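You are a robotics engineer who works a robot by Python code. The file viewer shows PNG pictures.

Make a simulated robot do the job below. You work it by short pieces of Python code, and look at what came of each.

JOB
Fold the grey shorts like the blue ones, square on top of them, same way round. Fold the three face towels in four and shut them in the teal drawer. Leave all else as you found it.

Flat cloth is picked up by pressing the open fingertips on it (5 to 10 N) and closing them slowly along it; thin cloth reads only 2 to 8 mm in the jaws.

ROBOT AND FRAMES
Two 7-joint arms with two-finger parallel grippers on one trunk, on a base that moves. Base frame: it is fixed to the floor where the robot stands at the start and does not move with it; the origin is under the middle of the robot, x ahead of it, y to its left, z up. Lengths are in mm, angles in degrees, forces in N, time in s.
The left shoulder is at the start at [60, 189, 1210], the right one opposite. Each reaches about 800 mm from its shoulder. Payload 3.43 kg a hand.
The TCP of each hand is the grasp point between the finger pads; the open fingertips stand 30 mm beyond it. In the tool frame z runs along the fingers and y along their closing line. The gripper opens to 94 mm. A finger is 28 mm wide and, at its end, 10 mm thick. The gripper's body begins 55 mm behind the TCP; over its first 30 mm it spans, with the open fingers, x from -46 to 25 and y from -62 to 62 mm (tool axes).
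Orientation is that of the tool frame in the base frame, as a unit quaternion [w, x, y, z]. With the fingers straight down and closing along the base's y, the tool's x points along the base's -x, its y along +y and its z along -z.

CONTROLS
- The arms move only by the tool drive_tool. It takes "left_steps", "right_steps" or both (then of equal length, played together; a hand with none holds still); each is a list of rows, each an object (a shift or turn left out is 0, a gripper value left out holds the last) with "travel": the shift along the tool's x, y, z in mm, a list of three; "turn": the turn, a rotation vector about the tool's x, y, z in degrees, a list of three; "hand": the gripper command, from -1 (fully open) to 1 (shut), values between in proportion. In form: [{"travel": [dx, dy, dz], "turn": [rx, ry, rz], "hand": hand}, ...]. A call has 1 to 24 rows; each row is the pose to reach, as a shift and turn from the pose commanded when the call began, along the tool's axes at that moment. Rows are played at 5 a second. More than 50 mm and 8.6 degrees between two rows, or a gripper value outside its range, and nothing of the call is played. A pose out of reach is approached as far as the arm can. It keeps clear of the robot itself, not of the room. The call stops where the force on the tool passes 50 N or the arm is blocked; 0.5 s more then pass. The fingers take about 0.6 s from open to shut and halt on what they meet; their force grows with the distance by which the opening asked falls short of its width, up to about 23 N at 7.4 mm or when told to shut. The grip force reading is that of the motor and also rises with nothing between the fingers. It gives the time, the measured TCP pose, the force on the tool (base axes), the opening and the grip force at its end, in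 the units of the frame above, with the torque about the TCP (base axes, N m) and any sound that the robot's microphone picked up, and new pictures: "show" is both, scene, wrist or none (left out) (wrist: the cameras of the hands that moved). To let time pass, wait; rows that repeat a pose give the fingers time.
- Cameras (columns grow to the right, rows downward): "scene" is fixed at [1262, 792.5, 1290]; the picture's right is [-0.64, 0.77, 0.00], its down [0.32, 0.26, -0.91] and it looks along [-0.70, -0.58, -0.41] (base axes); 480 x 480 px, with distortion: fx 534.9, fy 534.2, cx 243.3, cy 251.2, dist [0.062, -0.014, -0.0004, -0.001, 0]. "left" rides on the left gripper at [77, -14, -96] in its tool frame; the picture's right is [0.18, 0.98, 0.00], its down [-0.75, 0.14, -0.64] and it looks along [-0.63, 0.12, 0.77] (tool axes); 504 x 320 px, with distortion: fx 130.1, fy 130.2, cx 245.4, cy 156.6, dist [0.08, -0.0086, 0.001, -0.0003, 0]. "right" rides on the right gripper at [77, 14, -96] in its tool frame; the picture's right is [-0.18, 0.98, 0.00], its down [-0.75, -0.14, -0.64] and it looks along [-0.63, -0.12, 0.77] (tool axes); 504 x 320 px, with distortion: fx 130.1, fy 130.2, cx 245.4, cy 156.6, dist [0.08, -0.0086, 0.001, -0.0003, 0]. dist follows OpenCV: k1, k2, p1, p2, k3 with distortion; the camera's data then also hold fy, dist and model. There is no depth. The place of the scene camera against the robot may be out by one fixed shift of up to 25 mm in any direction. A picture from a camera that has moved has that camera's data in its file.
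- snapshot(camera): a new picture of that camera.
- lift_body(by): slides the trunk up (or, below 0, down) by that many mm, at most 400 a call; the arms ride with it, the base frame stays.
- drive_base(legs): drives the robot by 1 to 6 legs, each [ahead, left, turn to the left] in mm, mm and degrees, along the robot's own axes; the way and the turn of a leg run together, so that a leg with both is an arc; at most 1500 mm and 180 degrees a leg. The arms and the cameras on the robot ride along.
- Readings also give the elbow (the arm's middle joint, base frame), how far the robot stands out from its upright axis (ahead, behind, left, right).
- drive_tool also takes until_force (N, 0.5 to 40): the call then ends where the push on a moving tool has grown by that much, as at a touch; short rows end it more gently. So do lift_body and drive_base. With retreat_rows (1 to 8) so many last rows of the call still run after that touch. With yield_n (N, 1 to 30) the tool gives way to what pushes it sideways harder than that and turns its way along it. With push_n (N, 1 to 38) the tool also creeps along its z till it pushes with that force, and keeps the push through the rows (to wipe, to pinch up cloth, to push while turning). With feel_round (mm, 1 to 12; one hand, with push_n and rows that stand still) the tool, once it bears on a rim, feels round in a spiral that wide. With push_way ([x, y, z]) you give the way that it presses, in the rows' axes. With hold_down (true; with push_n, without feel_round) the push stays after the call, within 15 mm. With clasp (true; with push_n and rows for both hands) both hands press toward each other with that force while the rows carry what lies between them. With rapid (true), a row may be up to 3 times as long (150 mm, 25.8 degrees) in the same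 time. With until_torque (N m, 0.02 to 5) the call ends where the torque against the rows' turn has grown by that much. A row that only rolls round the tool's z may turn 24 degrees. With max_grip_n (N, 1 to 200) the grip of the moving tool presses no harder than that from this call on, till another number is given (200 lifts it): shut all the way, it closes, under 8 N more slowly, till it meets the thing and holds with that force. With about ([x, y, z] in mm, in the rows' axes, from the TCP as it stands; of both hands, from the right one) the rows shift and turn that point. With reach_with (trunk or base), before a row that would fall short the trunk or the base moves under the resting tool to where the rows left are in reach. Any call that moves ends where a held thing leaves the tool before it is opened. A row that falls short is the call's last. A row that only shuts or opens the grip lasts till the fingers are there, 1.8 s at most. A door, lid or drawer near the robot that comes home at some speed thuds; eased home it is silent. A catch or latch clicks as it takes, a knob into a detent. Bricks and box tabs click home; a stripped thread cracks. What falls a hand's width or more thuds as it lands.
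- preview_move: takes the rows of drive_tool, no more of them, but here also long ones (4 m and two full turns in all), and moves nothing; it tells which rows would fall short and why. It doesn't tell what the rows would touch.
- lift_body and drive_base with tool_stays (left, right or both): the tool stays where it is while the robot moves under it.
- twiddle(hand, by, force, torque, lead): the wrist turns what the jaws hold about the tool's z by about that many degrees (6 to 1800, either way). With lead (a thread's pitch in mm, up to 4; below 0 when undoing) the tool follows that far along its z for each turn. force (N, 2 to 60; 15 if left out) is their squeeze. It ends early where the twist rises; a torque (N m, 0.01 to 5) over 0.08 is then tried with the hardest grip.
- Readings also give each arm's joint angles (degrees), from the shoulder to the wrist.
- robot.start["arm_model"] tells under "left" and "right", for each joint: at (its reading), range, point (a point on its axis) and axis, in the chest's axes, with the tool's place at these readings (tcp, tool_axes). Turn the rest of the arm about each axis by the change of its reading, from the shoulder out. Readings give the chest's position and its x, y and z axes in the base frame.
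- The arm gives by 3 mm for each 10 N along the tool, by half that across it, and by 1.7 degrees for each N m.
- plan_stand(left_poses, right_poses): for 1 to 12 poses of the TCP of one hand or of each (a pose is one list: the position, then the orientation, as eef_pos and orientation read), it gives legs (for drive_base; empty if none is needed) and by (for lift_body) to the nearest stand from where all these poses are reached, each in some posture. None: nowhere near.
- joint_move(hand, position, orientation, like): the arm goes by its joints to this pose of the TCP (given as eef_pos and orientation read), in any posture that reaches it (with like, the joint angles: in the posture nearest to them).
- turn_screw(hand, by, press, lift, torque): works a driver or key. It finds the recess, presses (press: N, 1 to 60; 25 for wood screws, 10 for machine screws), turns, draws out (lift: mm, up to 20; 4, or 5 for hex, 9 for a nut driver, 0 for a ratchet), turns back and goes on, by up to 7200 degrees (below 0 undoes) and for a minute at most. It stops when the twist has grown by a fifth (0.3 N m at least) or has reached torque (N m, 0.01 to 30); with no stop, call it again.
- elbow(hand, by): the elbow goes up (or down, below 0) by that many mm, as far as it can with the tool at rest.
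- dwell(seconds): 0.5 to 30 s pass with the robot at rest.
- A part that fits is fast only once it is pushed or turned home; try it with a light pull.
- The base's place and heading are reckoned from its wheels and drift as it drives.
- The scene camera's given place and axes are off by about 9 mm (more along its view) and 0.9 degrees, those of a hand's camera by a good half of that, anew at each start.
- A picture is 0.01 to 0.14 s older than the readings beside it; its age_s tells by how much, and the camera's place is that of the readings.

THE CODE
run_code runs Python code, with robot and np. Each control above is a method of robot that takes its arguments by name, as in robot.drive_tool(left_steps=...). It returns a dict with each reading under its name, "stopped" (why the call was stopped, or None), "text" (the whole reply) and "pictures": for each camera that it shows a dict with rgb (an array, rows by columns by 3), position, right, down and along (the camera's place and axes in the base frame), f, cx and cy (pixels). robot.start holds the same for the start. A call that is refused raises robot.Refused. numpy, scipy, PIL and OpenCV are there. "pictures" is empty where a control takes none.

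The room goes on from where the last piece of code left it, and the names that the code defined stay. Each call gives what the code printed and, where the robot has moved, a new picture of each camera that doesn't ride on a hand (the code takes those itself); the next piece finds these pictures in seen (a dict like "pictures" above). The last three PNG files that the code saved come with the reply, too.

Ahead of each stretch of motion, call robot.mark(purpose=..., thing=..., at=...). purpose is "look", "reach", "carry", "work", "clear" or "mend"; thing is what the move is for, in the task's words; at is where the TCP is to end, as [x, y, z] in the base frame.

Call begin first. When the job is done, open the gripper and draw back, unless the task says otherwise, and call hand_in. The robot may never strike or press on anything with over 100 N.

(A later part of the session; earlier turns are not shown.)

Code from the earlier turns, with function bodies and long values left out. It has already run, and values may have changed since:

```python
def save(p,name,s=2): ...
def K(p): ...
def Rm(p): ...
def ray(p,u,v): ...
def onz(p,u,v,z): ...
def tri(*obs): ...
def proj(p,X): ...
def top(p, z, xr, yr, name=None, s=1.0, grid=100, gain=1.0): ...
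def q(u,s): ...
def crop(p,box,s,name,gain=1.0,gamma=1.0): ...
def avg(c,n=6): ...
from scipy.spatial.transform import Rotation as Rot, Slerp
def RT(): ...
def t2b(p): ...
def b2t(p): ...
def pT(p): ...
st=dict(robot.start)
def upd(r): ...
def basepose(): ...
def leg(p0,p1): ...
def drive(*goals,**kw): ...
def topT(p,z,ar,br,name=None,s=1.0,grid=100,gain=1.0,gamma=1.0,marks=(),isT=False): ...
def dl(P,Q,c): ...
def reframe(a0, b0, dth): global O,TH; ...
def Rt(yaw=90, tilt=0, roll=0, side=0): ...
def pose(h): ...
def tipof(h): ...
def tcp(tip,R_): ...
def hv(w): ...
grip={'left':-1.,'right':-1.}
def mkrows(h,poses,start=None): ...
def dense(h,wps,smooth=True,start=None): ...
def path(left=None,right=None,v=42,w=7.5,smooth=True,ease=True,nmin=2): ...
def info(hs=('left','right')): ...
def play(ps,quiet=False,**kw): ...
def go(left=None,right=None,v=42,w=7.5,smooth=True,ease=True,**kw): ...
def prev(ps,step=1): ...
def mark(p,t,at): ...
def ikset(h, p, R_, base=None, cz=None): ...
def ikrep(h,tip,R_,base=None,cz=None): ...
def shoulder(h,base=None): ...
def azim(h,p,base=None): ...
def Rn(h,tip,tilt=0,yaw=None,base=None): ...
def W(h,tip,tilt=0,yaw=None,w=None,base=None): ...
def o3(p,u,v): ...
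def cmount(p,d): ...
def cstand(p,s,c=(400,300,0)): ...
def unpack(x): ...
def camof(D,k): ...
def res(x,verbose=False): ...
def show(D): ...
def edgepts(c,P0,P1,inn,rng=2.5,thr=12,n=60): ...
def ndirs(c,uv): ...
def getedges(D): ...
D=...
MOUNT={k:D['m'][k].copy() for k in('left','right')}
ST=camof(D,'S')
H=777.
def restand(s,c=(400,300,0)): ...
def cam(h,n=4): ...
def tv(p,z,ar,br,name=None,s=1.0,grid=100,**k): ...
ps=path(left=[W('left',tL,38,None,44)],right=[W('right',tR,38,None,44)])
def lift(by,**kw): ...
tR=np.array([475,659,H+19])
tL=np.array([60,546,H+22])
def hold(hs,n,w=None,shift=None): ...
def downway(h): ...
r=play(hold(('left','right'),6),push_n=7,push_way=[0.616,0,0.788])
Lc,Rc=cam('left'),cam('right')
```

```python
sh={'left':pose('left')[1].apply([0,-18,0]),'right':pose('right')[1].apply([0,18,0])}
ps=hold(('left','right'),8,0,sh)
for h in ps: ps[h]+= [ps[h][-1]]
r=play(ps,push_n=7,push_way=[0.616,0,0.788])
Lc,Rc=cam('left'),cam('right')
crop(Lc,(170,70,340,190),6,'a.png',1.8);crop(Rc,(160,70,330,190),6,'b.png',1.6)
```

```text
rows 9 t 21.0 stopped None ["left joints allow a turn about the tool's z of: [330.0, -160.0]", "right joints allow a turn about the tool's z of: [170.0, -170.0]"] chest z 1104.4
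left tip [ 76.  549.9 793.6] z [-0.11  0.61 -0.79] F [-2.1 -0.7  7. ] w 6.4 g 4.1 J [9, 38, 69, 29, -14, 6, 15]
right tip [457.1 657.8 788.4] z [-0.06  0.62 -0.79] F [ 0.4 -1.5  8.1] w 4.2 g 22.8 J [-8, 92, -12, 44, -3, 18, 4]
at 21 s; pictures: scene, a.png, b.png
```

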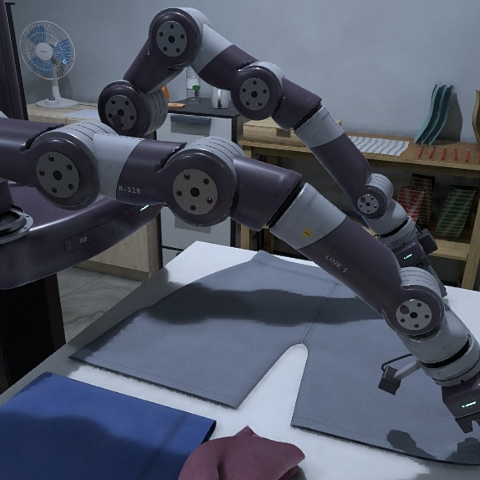

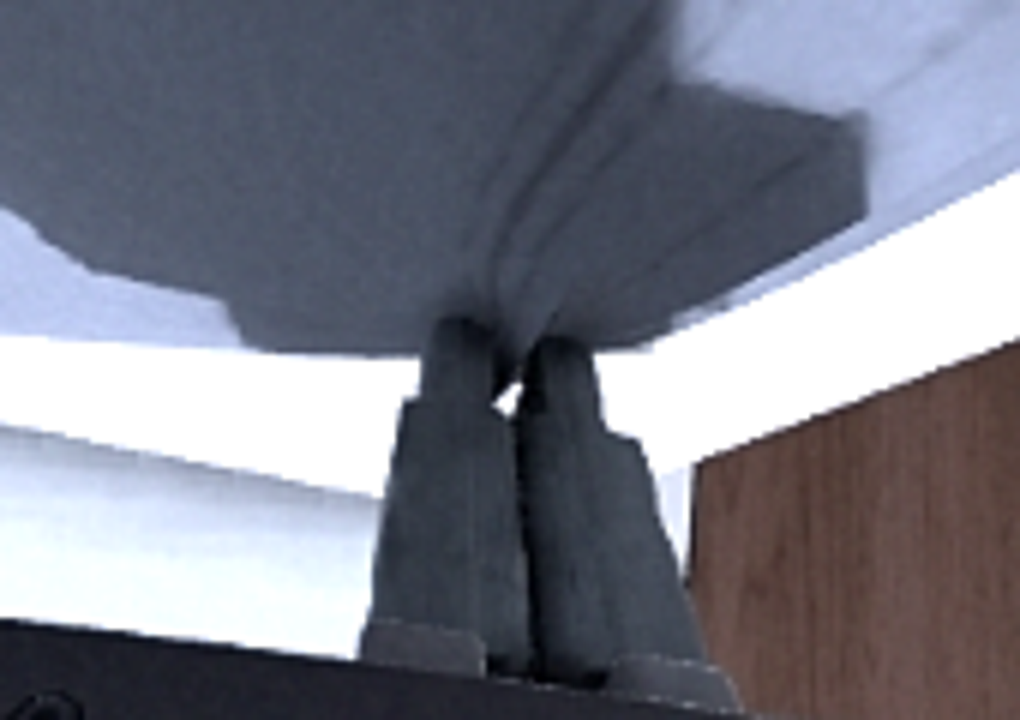

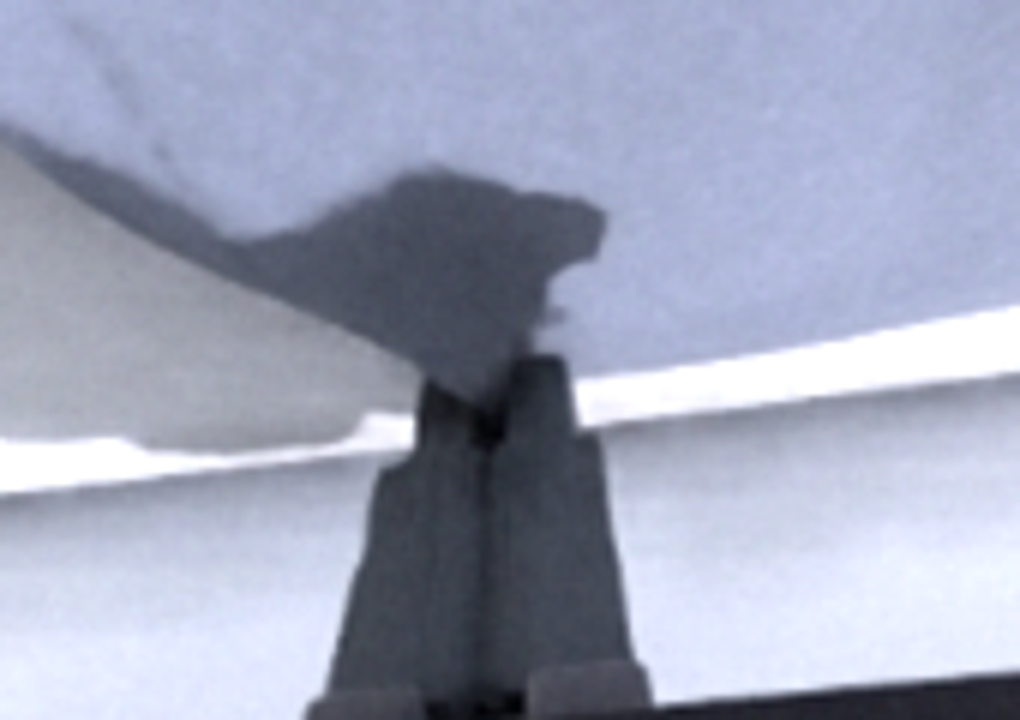

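```python
Sc=cam('scene')
tv(Sc,H+5,(-50,750),(-50,700),'a.png',1.3,50,gain=1.3,marks=[D['p'][k] for k in('wn','sj','crotch','inf','inn','hn')])
r=robot.snapshot(camera='left'); print(r['text'])
```

```text
taken
at 21 s; pictures: a.png
```

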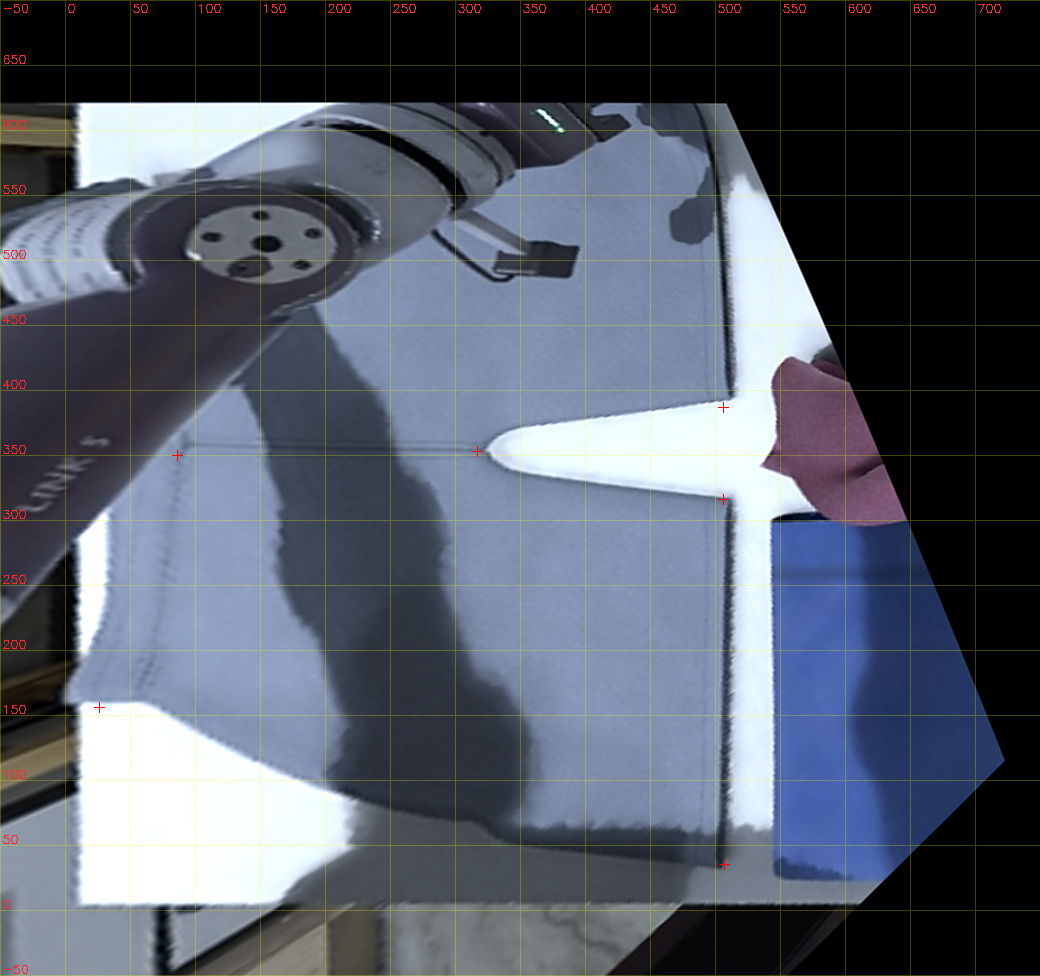

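```python
b0=355
Lw=[W('left',(76,b0+186,H+36),38),W('left',(76,b0+170,H+70),40),W('left',(76,b0+140,H+108),42)]
Rw=[W('right',(457,b0+290,H+60),38),W('right',(457,b0+245,H+145),40),W('right',(457,b0+170,H+225),42)]
ps=path(Lw,Rw,v=30)
r=prev(ps)
if 'short' not in r['text']:
    mark('work','grey shorts',(457,b0+150,H+247))
    play(ps)
    Lc,Rc=cam('left'),cam('right')
    save(Lc,'a.png',2);save(Rc,'b.png',2)
```

```text
every row is in reach
rows 10 t 23.5 stopped None ["left joints allow a turn about the tool's z of: [330.0, -330.0]", "right joints allow a turn about the tool's z of: [190.0, -190.0]"] chest z 1106.1
left tip [ 76.6 494.8 880.7] z [-0.11  0.66 -0.75] F [ 0.2  0.3 -0.3] w 5.9 g 2.5 J [10, 12, 68, 62, 2, -5, -1]
right tip [456.1 525.  998.3] z [-0.1   0.66 -0.75] F [-2.  -0.5  0. ] w 4.2 g 23.0 J [-9, 36, -3, 103, 6, 2, -6]
at 24 s; pictures: scene, a.png, b.png
```

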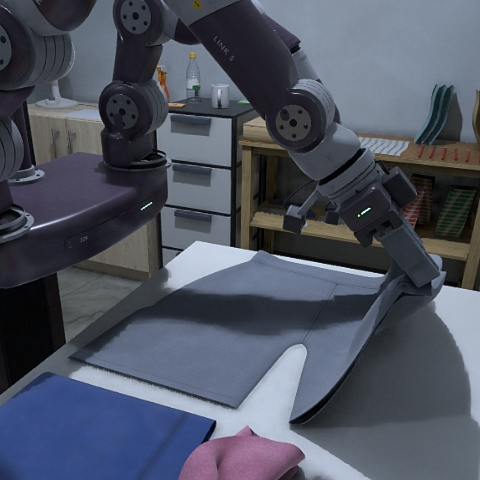

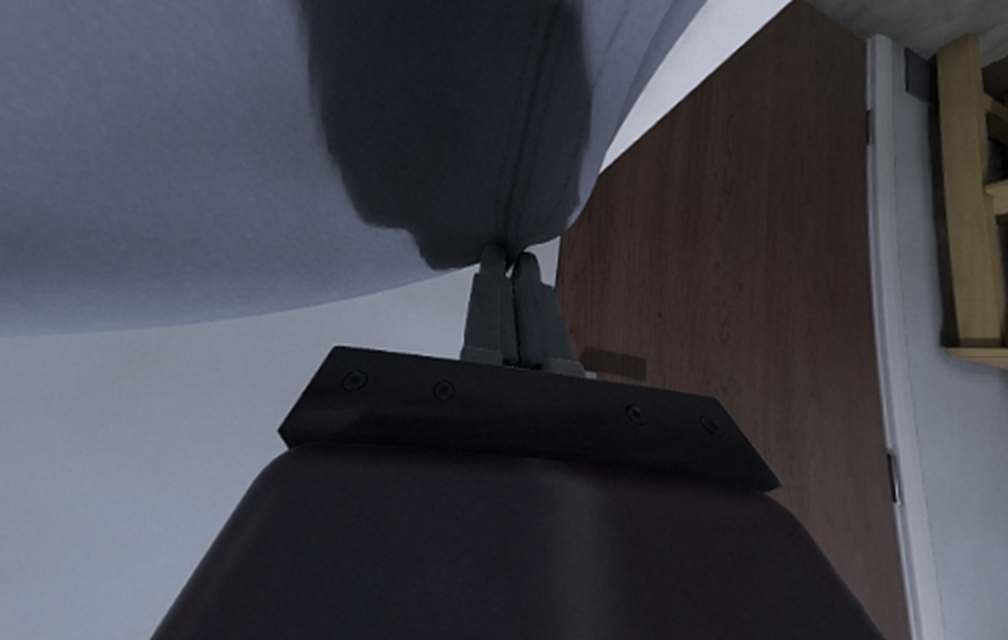

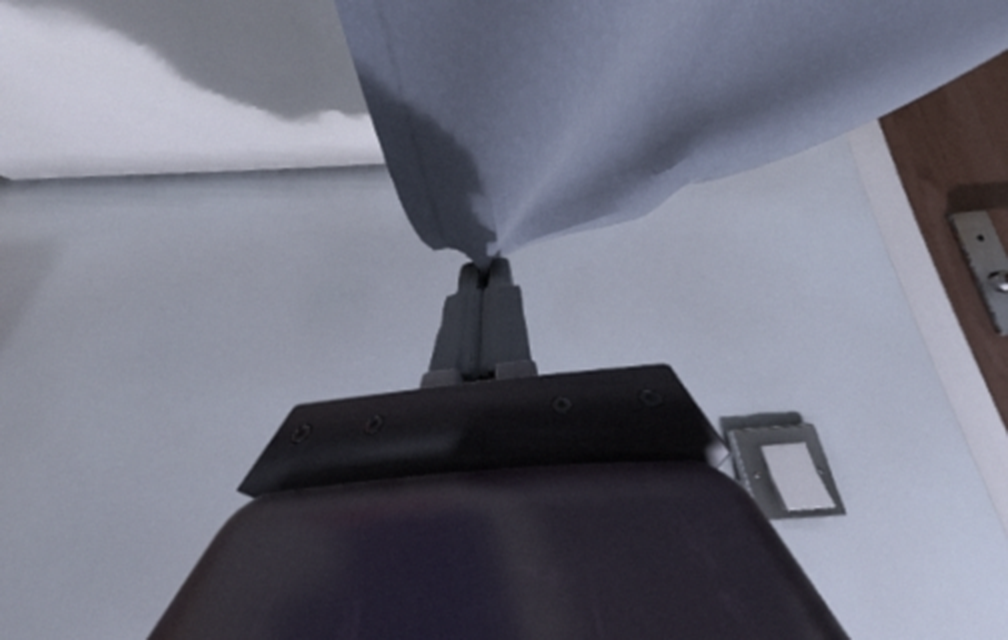

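```python
print(grip, [float(x[2]) for x in ps['left']]); print(r['text']); print(st['text'])
```

```text
{'left': np.float64(1.0), 'right': np.float64(1.0)} [1.0, 1.0, 1.0, 1.0, 1.0, 1.0, 1.0, 1.0, 1.0, 1.0]
every row is in reach
time_s: 23.5
left_eef_pos: [387.4, 470.4, 903.1]
left_orientation: [-0.19, 0.791, -0.498, -0.301]
left_contact_force: [0.1, 0.3, -0.3]
left_wrist_torque: [0.03, 0.05, -0.07]
left_gripper_width: 5.9
left_grip_force: 2.5
left_joint angles: [10.1, 12.5, 68.3, 62.3, 1.5, -4.8, -1.2]
left_elbow: [527.9, 174.2, 1252.9]
right_eef_pos: [743.4, 604.5, 1020.7]
right_orientation: [-0.192, 0.787, -0.505, -0.3]
right_contact_force: [-1.8, -1.0, 0.0]
right_wrist_torque: [0.03, -0.15, -0.15]
right_gripper_width: 4.2
right_grip_force: 23.0
right_joint angles: [-9.3, 36.3, -2.8, 103.2, 6.1, 1.5, -6.1]
right_elbow: [889.0, 286.9, 1348.1]
left joints allow a turn about the tool's z of: [330.0, -330.0]
right joints allow a turn about the tool's z of: [190.0, -190.0]
trunk travel left (down, up): [-678.0, 312.0]
robot x, y, heading: [810.4, -11.0, 105.2]
stands out: [640.0, 240.0, 330.0, 260.0]
chest position: [809.2, -10.1, 1106.1]
chest axes: [[-0.263, 0.9648, -0.0019], [-0.9648, -0.263, -0.0005], [-0.0009, 0.0017, 1.0]]
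at 24 s; pictures: none, as the robot has not moved
```

```python
bp=basepose()
mark('work','grey shorts',(457,b0-130,H+243))
r=drive((bp[0],bp[1]-275,bp[2])); info()
Lc,Rc=cam('left'),cam('right')
save(Lc,'a.png',2);save(Rc,'b.png',2)
```

```text
legs [[-275.    -4.3    0. ]] stopped None base [ 351.9 -374.1   89.1]
left tip [ 76.6 222.8 881.5] z [-0.11  0.66 -0.75] F [ 0.2  0.1 -0.1] w 5.9 g 3.1 J [10, 12, 68, 62, 2, -5, -1]
right tip [455.8 253.  998.9] z [-0.1   0.66 -0.75] F [-2.2 -0.8  0.5] w 4.2 g 23.3 J [-9, 36, -3, 103, 6, 1, -6]
at 26 s; pictures: scene, a.png, b.png
```

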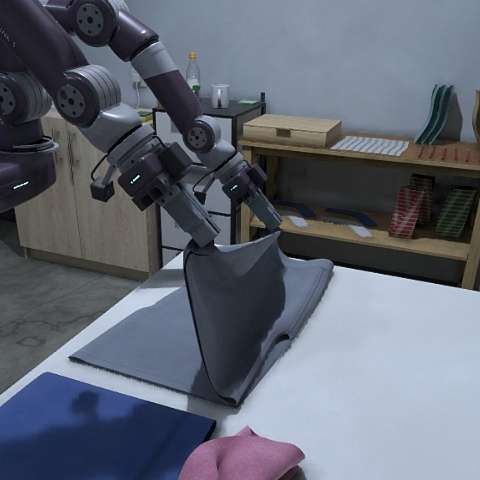

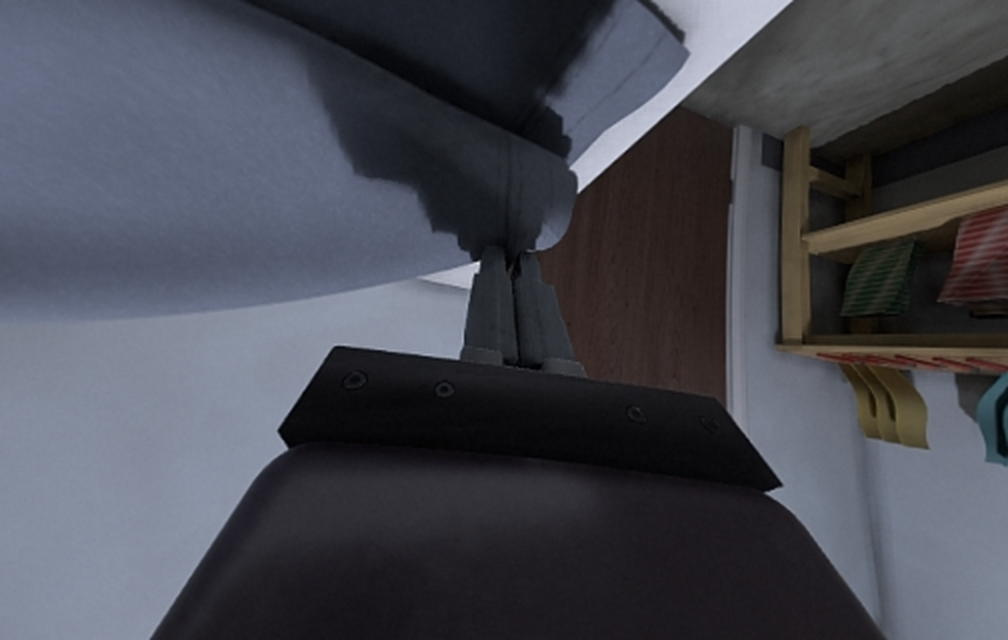

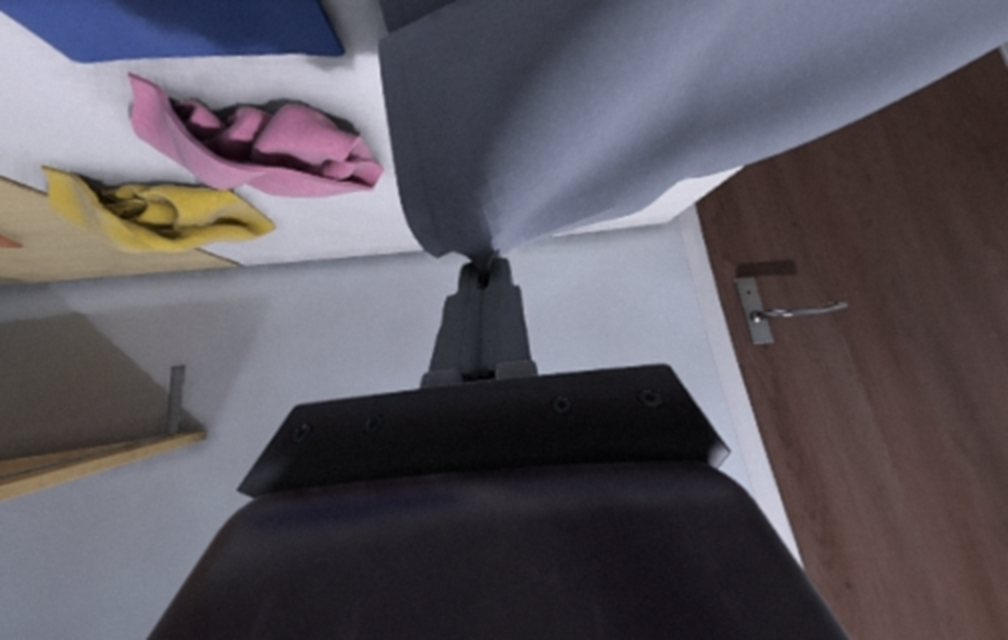

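```python
_mk=mkrows
def mkrows(h,poses,start=None):
    rows=_mk(h,poses,start)
    if all(p[2] is None or abs(p[2]-grip[h])<1e-6 for p in poses):
        for r_ in rows: r_.pop('hand',None)
    return rows
Lw=[W('left',(77,b0-146,H+84),50),W('left',(77,b0-156,H+55),58)]
Rw=[W('right',(457,b0-195,H+168),52),W('right',(457,b0-252,H+75),62)]
ps=path(Lw,Rw,v=28)
r=prev(ps)
if 'short' not in r['text']:
    mark('work','grey shorts',(457,b0-278,H+90))
    play(ps)
    Lc,Rc,Sc=cam('left'),cam('right'),cam('scene')
    save(Lc,'a.png',2);save(Rc,'b.png',2);crop(Sc,(40,200,380,430),4,'c.png',1.6)
```

```text
every row is in reach
rows 10 t 28.8 stopped None ["left joints allow a turn about the tool's z of: [170.0, -170.0]", "right joints allow a turn about the tool's z of: [170.0, -170.0]"] chest z 1106.4
left tip [ 76.9 199.2 831.5] z [-0.14  0.83 -0.53] F [ 0.5 -0.1  0.2] w 6.0 g 3.4 J [10, 16, 82, 61, 0, -38, 0]
right tip [456.8 102.8 852. ] z [-0.17  0.87 -0.47] F [-1.9 -1.1  1.3] w 4.1 g 22.9 J [-12, 44, 30, 124, 1, -80, 0]
at 29 s; pictures: scene, a.png, b.png, c.png
```

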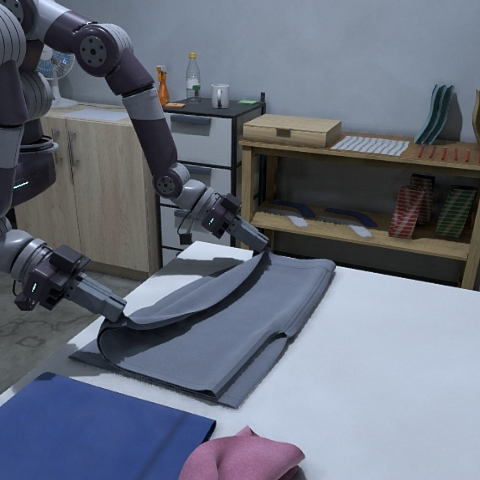

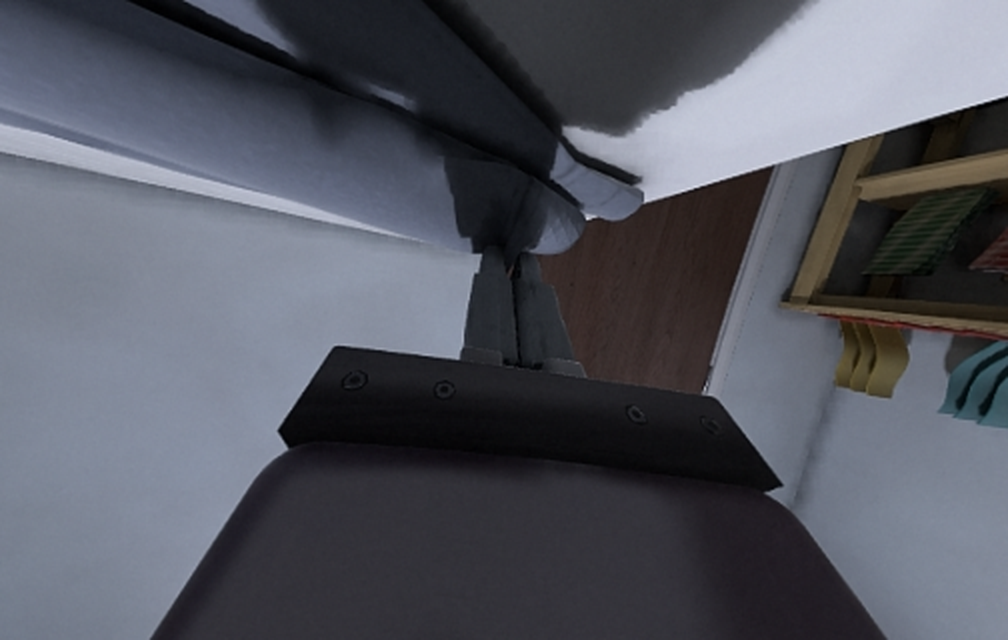

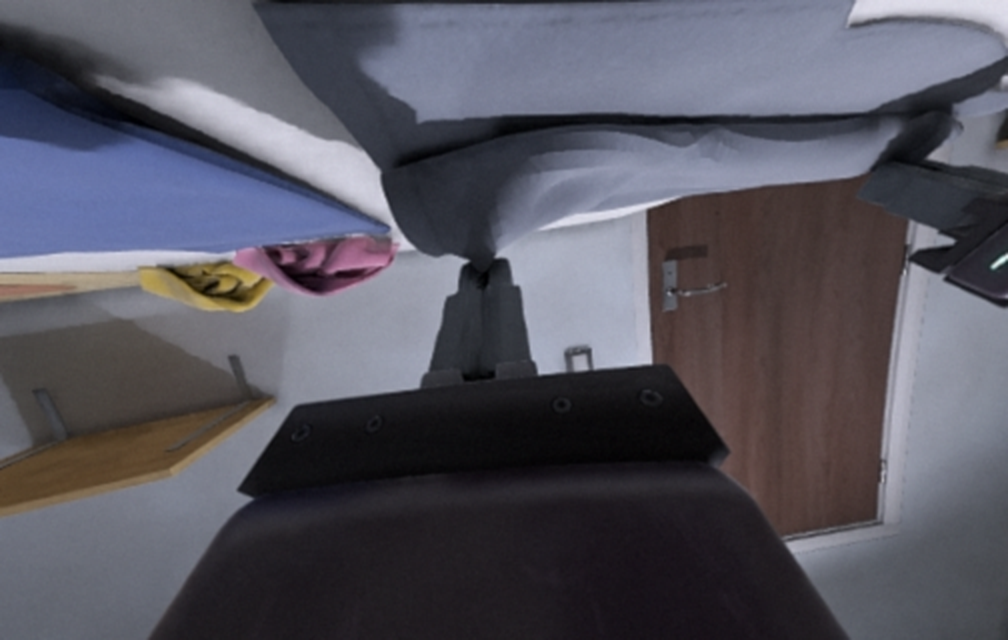

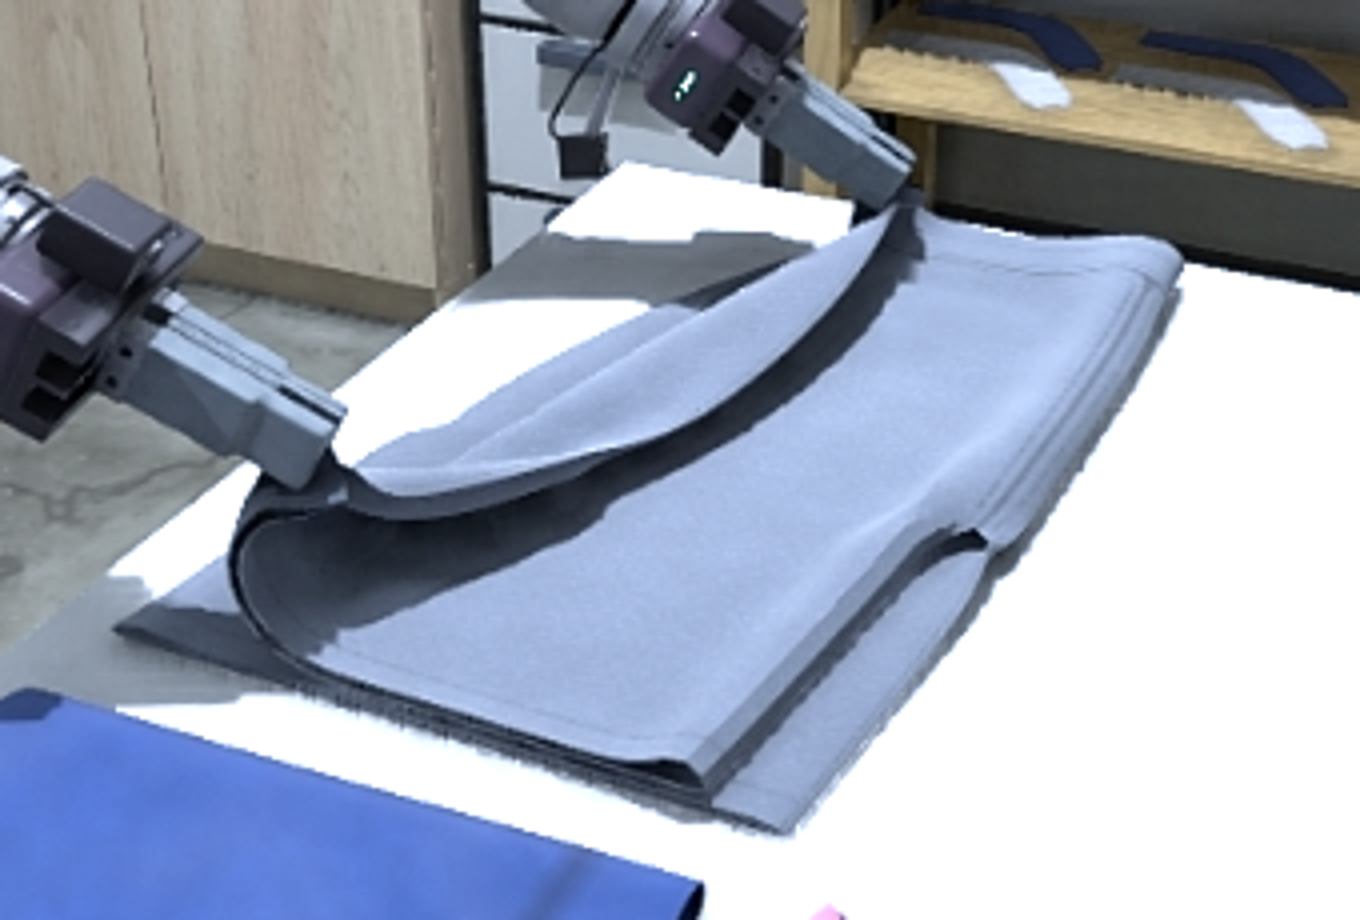

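```python
tv(Sc,H+8,(-50,650),(-50,450),'a.png',1.9,50,gain=1.4)
def sp(u,v,z,box=(40,200),s=4): return onz(Sc,q(u,s)+box[0],q(v,s)+box[1],z).round(0)
print('low inner',sp(790,832,H+3),'top inner',sp(712,790,H+12),'crotch',sp(985,545,H+15),'low hem',sp(113,630,H+5),'fold at waist',sp(1182,290,H+3),sp(1183,258,H+20))
print(proj(Sc,tipof('left'))*4-[160,800],proj(Sc,tipof('right'))*4-[160,800])
```

```text
low inner [507. 316. 780.] top inner [508. 287. 789.] crotch [329. 328. 792.] low hem [505.  33. 782.] fold at waist [ 39. 344. 780.] [ 36. 342. 797.]
[899.92432129 178.97206148] [325.24831536 449.1712722 ]
at 29 s; pictures: a.png
```

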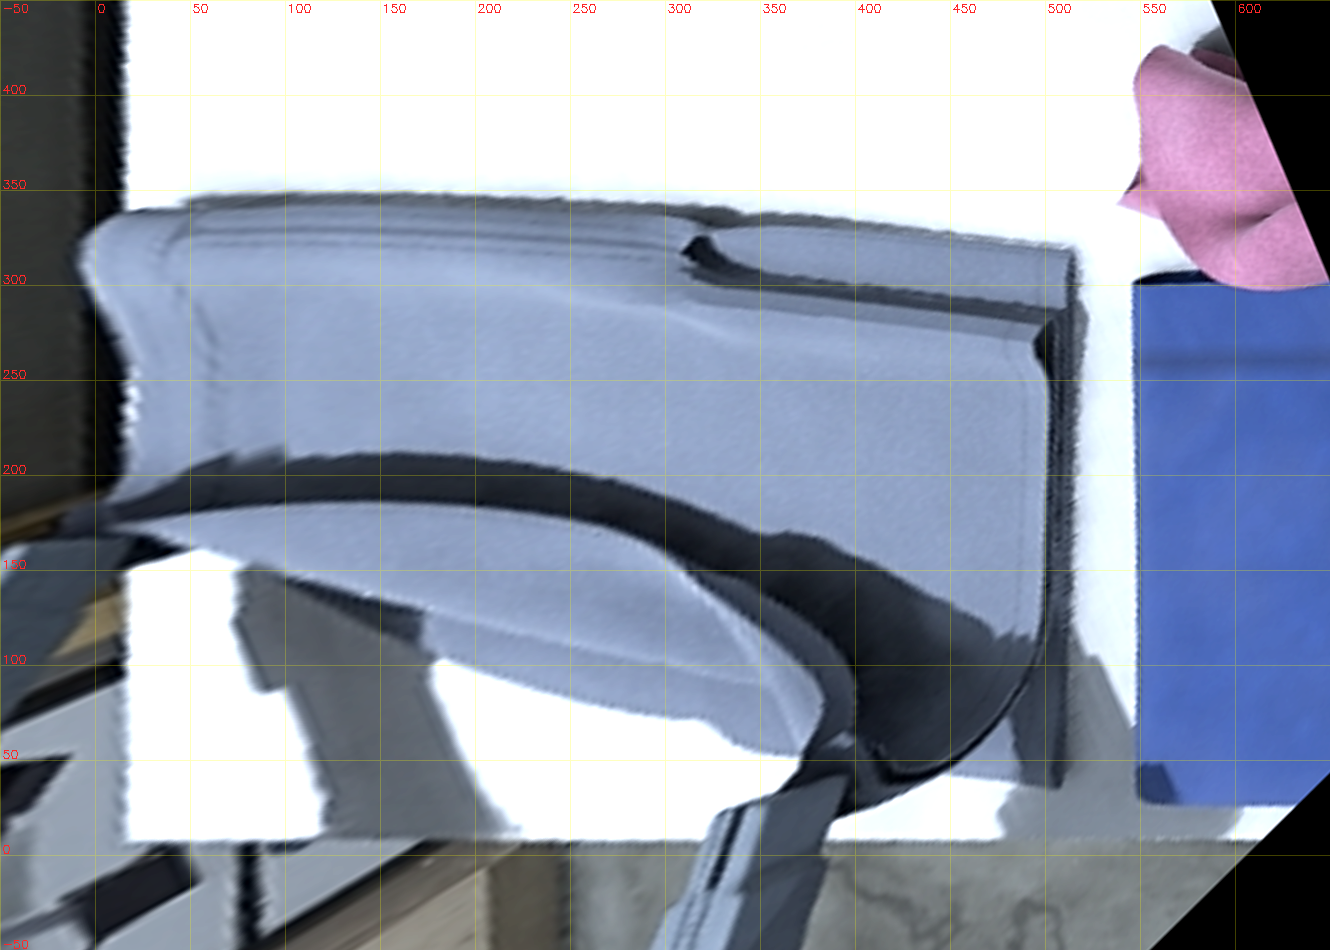

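```python
Lw=[W('left',(77,b0-157,H+60),68)]
Rw=[W('right',(457,b0-256,H+80),82)]
ps=path(Lw,Rw,v=28,w=6)
r=prev(ps)
if 'short' not in r['text']:
    play(ps)
    Sc=cam('scene');crop(Sc,(40,200,380,430),3,'a.png',1.6)
    mark('clear','grey shorts',(457,b0-360,H+130))
    Lw=[W('left',(77,b0-159,H+61),68,None,30),W('left',(77,b0-170,H+66),67,None,44),W('left',(77,b0-235,H+120),45,None,50)]
    Rw=[W('right',(457,b0-258,H+81),82,None,30),W('right',(457,b0-270,H+85),80,None,44),W('right',(457,b0-335,H+150),55,None,50)]
    ps={'left':[Lw[0][:2]+(hv(30),)]*2+[Lw[1][:2]+(hv(44),)],'right':[Rw[0][:2]+(hv(30),)]*2+[Rw[1][:2]+(hv(44),)]}
    for h,w_ in(('left',Lw),('right',Rw)):
        sl=Slerp([0,1],Rot.concatenate([w_[1][1],w_[2][1]]))
        for t in(0.2,0.43,0.66,0.86,1): ps[h].append((w_[1][0]+(w_[2][0]-w_[1][0])*t,sl(t),hv(44)))
    r=prev(ps)
    if 'short' not in r['text']:
        play(ps)
        Sc=cam('scene');crop(Sc,(40,200,380,430),4,'b.png',1.6); tv(Sc,H+8,(-50,650),(-50,450),'c.png',1.6,50,gain=1.4)
```

```text
every row is in reach
rows 5 t 30.3 stopped None ["left joints allow a turn about the tool's z of: [170.0, -170.0]", "right joints allow a turn about the tool's z of: [170.0, -170.0]"] chest z 1105.9
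left tip [ 77.6 198.2 837.4] z [-0.15  0.92 -0.37] F [ 0.6 -0.2  0.3] w 5.9 g 3.2 J [11, 21, 85, 60, 0, -54, 0]
right tip [457.7  98.8 856.7] z [-0.2   0.97 -0.14] F [-2.2 -1.1  1.1] w 4.1 g 23.3 J [-12, 56, 39, 113, 0, -109, 0]
every row is in reach
rows 8 t 32.5 stopped None ["left joints allow a turn about the tool's z of: [170.0, -170.0]", "right joints allow a turn about the tool's z of: [170.0, -170.0]"] chest z 1110.0
left tip [ 77.  120.1 897.9] z [-0.14  0.69 -0.71] F [0.2 0.2 0.1] w 43.9 g 0.1 J [12, -8, 74, 90, 0, -22, 0]
right tip [456.4  19.5 927.1] z [-0.2   0.8  -0.57] F [-2.1 -0.3  0.6] w 44.1 g 0.0 J [-15, 12, 41, 139, 0, -68, 0]
at 32 s; pictures: scene, a.png, b.png, c.png
```

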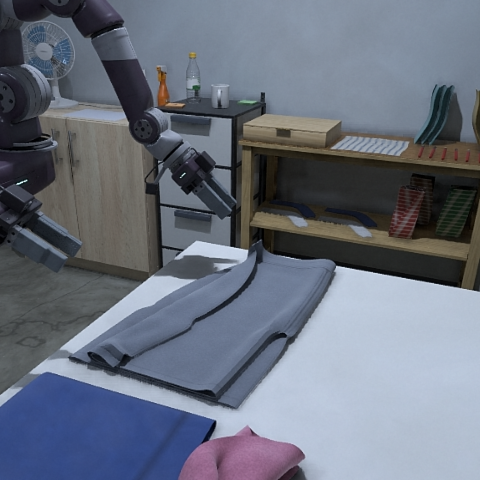

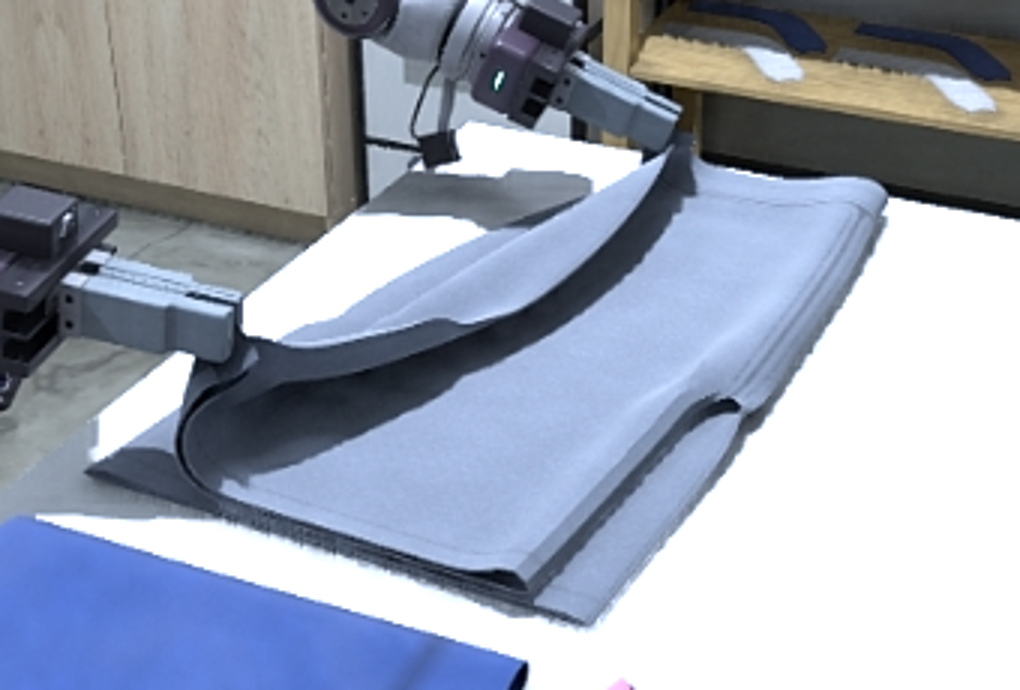

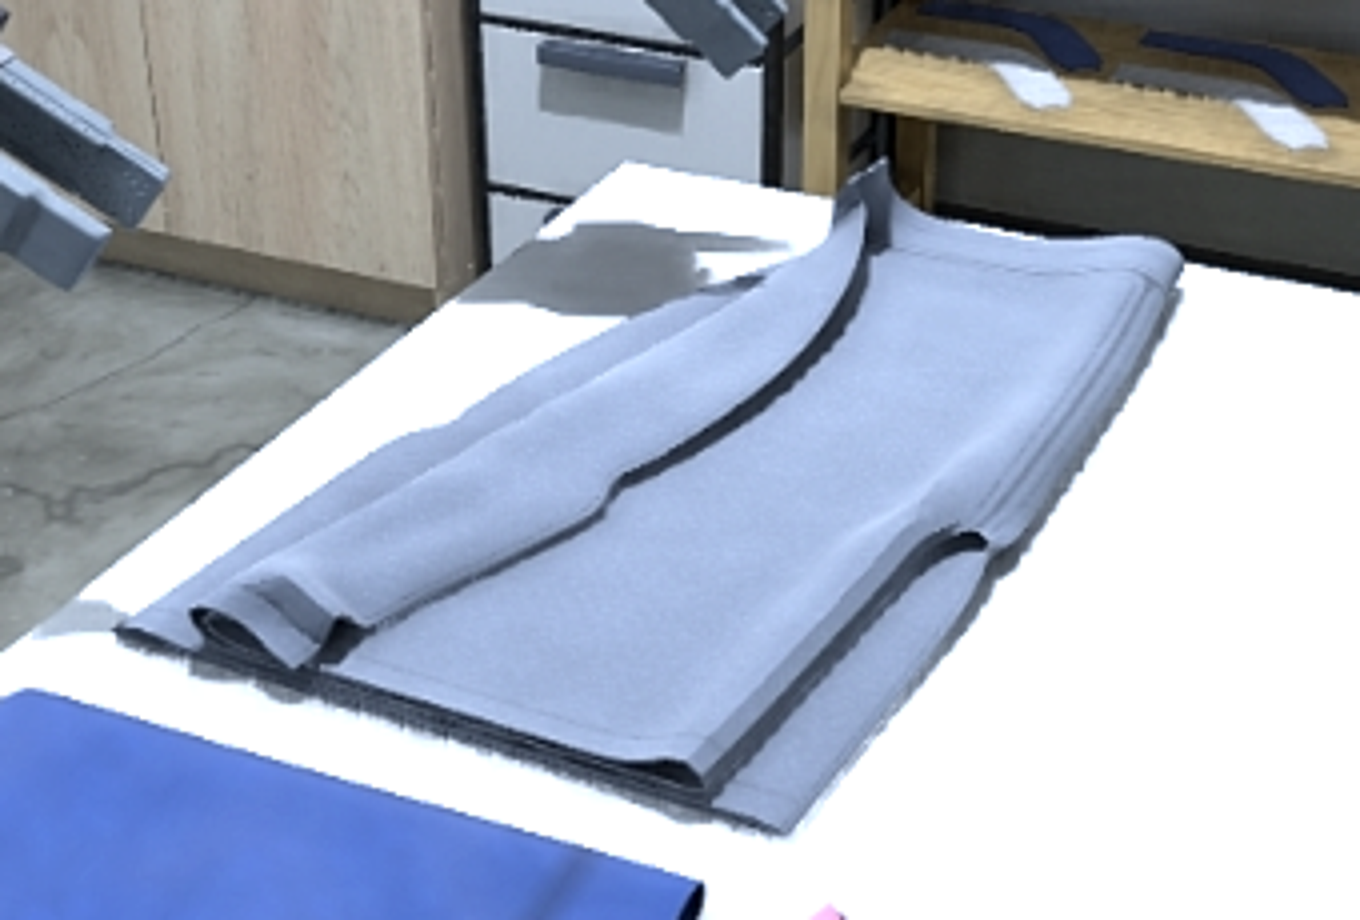

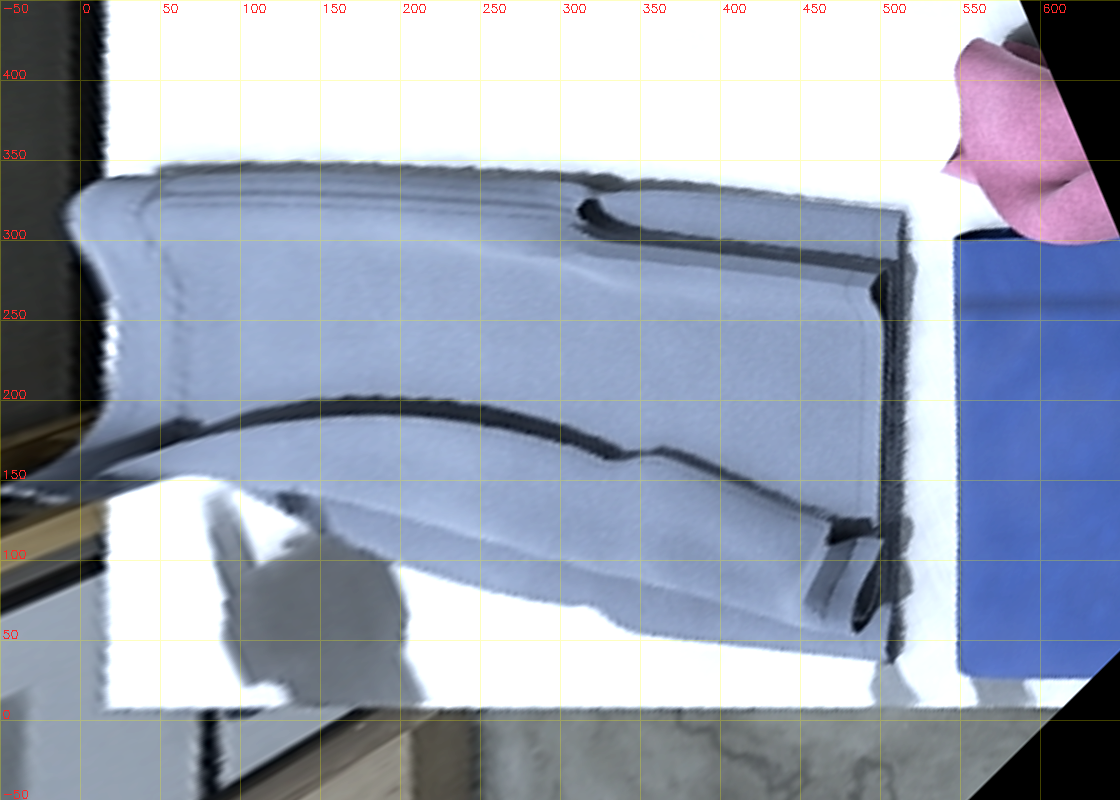

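```python
Lc,Rc=cam('left'),cam('right')
crop(Lc,(0,0,504,200),3,'a.png',1.5);crop(Rc,(0,0,504,200),3,'b.png',1.4)
```

```text
at 32 s; pictures: a.png, b.png
```

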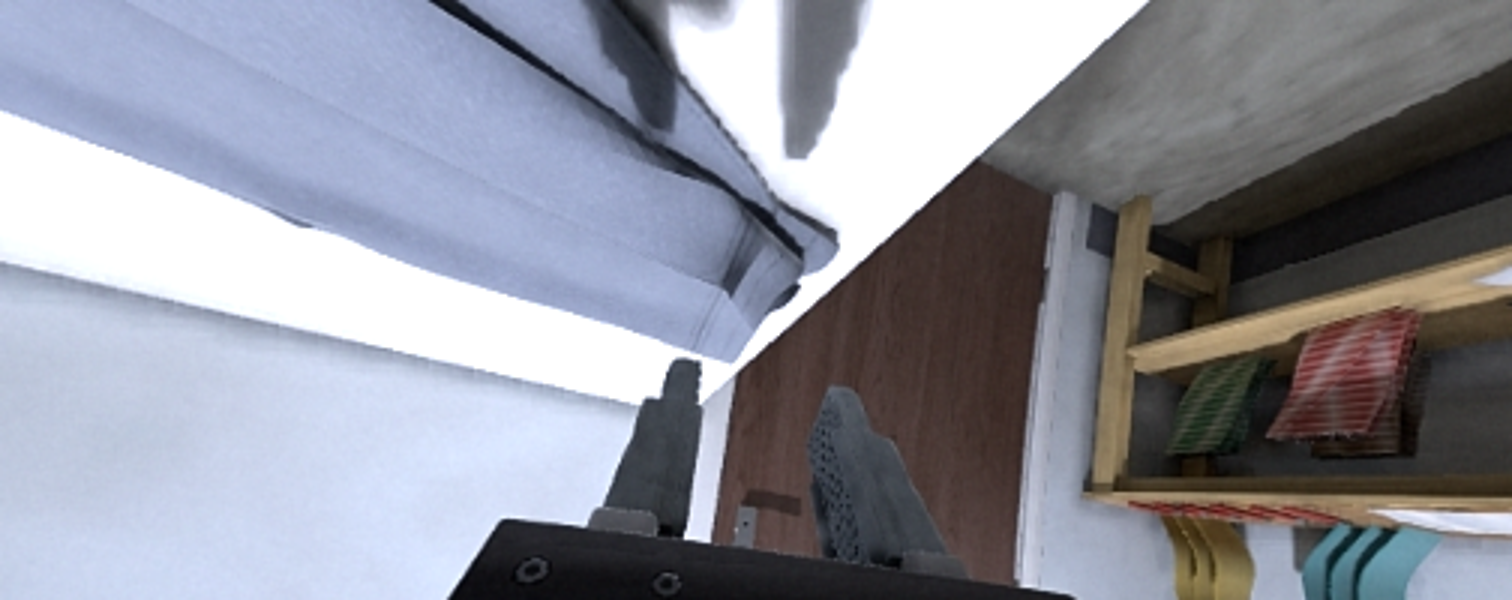

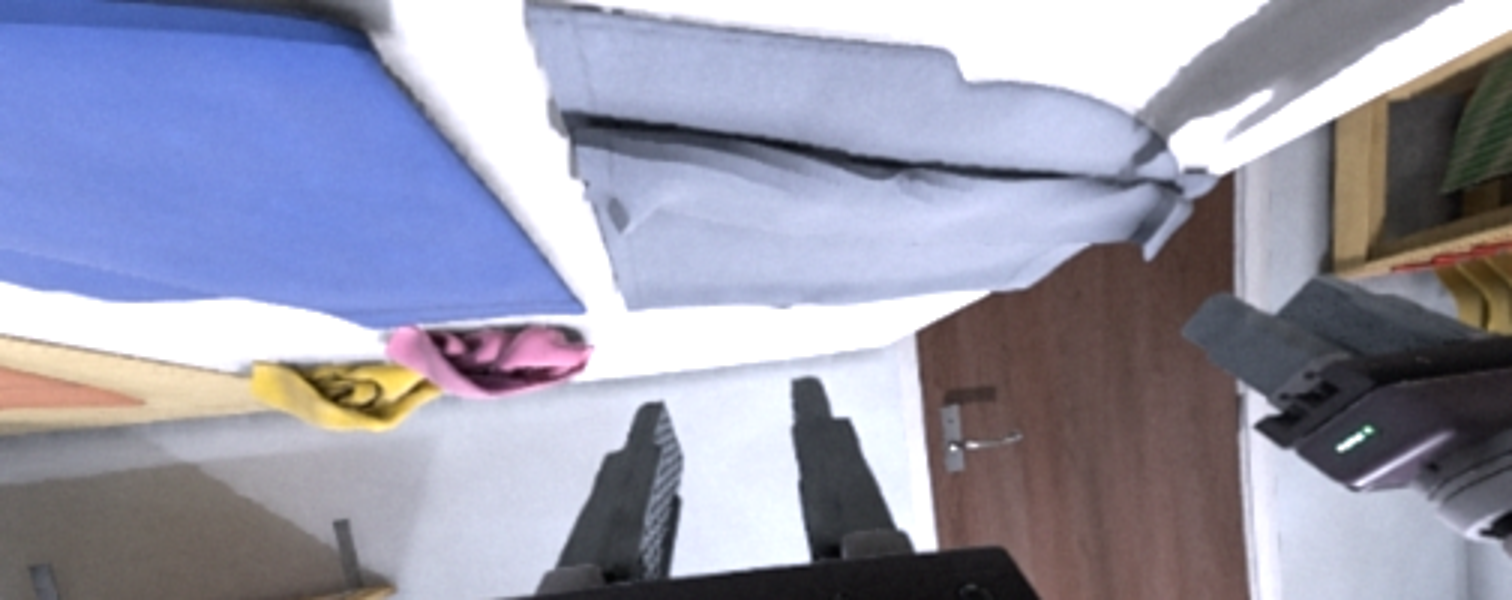

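```python
def WT(tip,yaw=90,tilt=0,w=None,roll=0,side=0):
    R_=Rt(yaw,tilt,roll,side); return (tcp(tip,R_),R_,w)
Lw=[W('left',(130,200,H+100),22,None,80),WT((170,238,H+50),90,12,90),WT((170,238,H+19),90,12,90)]
Rw=[W('right',(410,150,H+100),20,None,80),WT((385,205,H+48),90,12,90),WT((385,205,H+13),90,12,90)]
ps=path(Lw,Rw,v=40)
r=prev(ps)
for h,x in(('left',Lw),('right',Rw)): print(ikrep(h,x[-1][0]+x[-1][1].apply([0,0,30]),x[-1][1]))
if 'short' not in r['text']:
    mark('mend','grey shorts',(385,199,H+42))
    play(ps)
    Lc,Rc,Sc=cam('left'),cam('right'),cam('scene')
    crop(Lc,(100,0,400,200),4,'a.png',1.5);crop(Rc,(100,0,400,200),4,'b.png',1.4);crop(Sc,(40,200,380,430),4,'c.png',1.6)
```

```text
every row is in reach
j1 0 j2 45..78 j5 0..0 j6 27..43 j7 -1..-1
j1 -19 j2 46..78 j5 -8..-6 j6 27..39 j7 23..25
rows 9 t 35.0 stopped None ["left joints allow a turn about the tool's z of: [170.0, -170.0]", "right joints allow a turn about the tool's z of: [140.0, -190.0]"] chest z 1109.5
left tip [169.7 238.2 794.5] z [-0.    0.21 -0.98] F [-0.3 -0.2  0.1] w 89.9 g 0.2 J [0, 60, 10, 69, -1, 28, 2]
right tip [384.3 206.3 789.2] z [-0.    0.2  -0.98] F [-0.6  0.2  0.8] w 90.1 g 0.0 J [-19, 58, 17, 64, -7, 30, 24]
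at 35 s; pictures: scene, a.png, b.png, c.png
```

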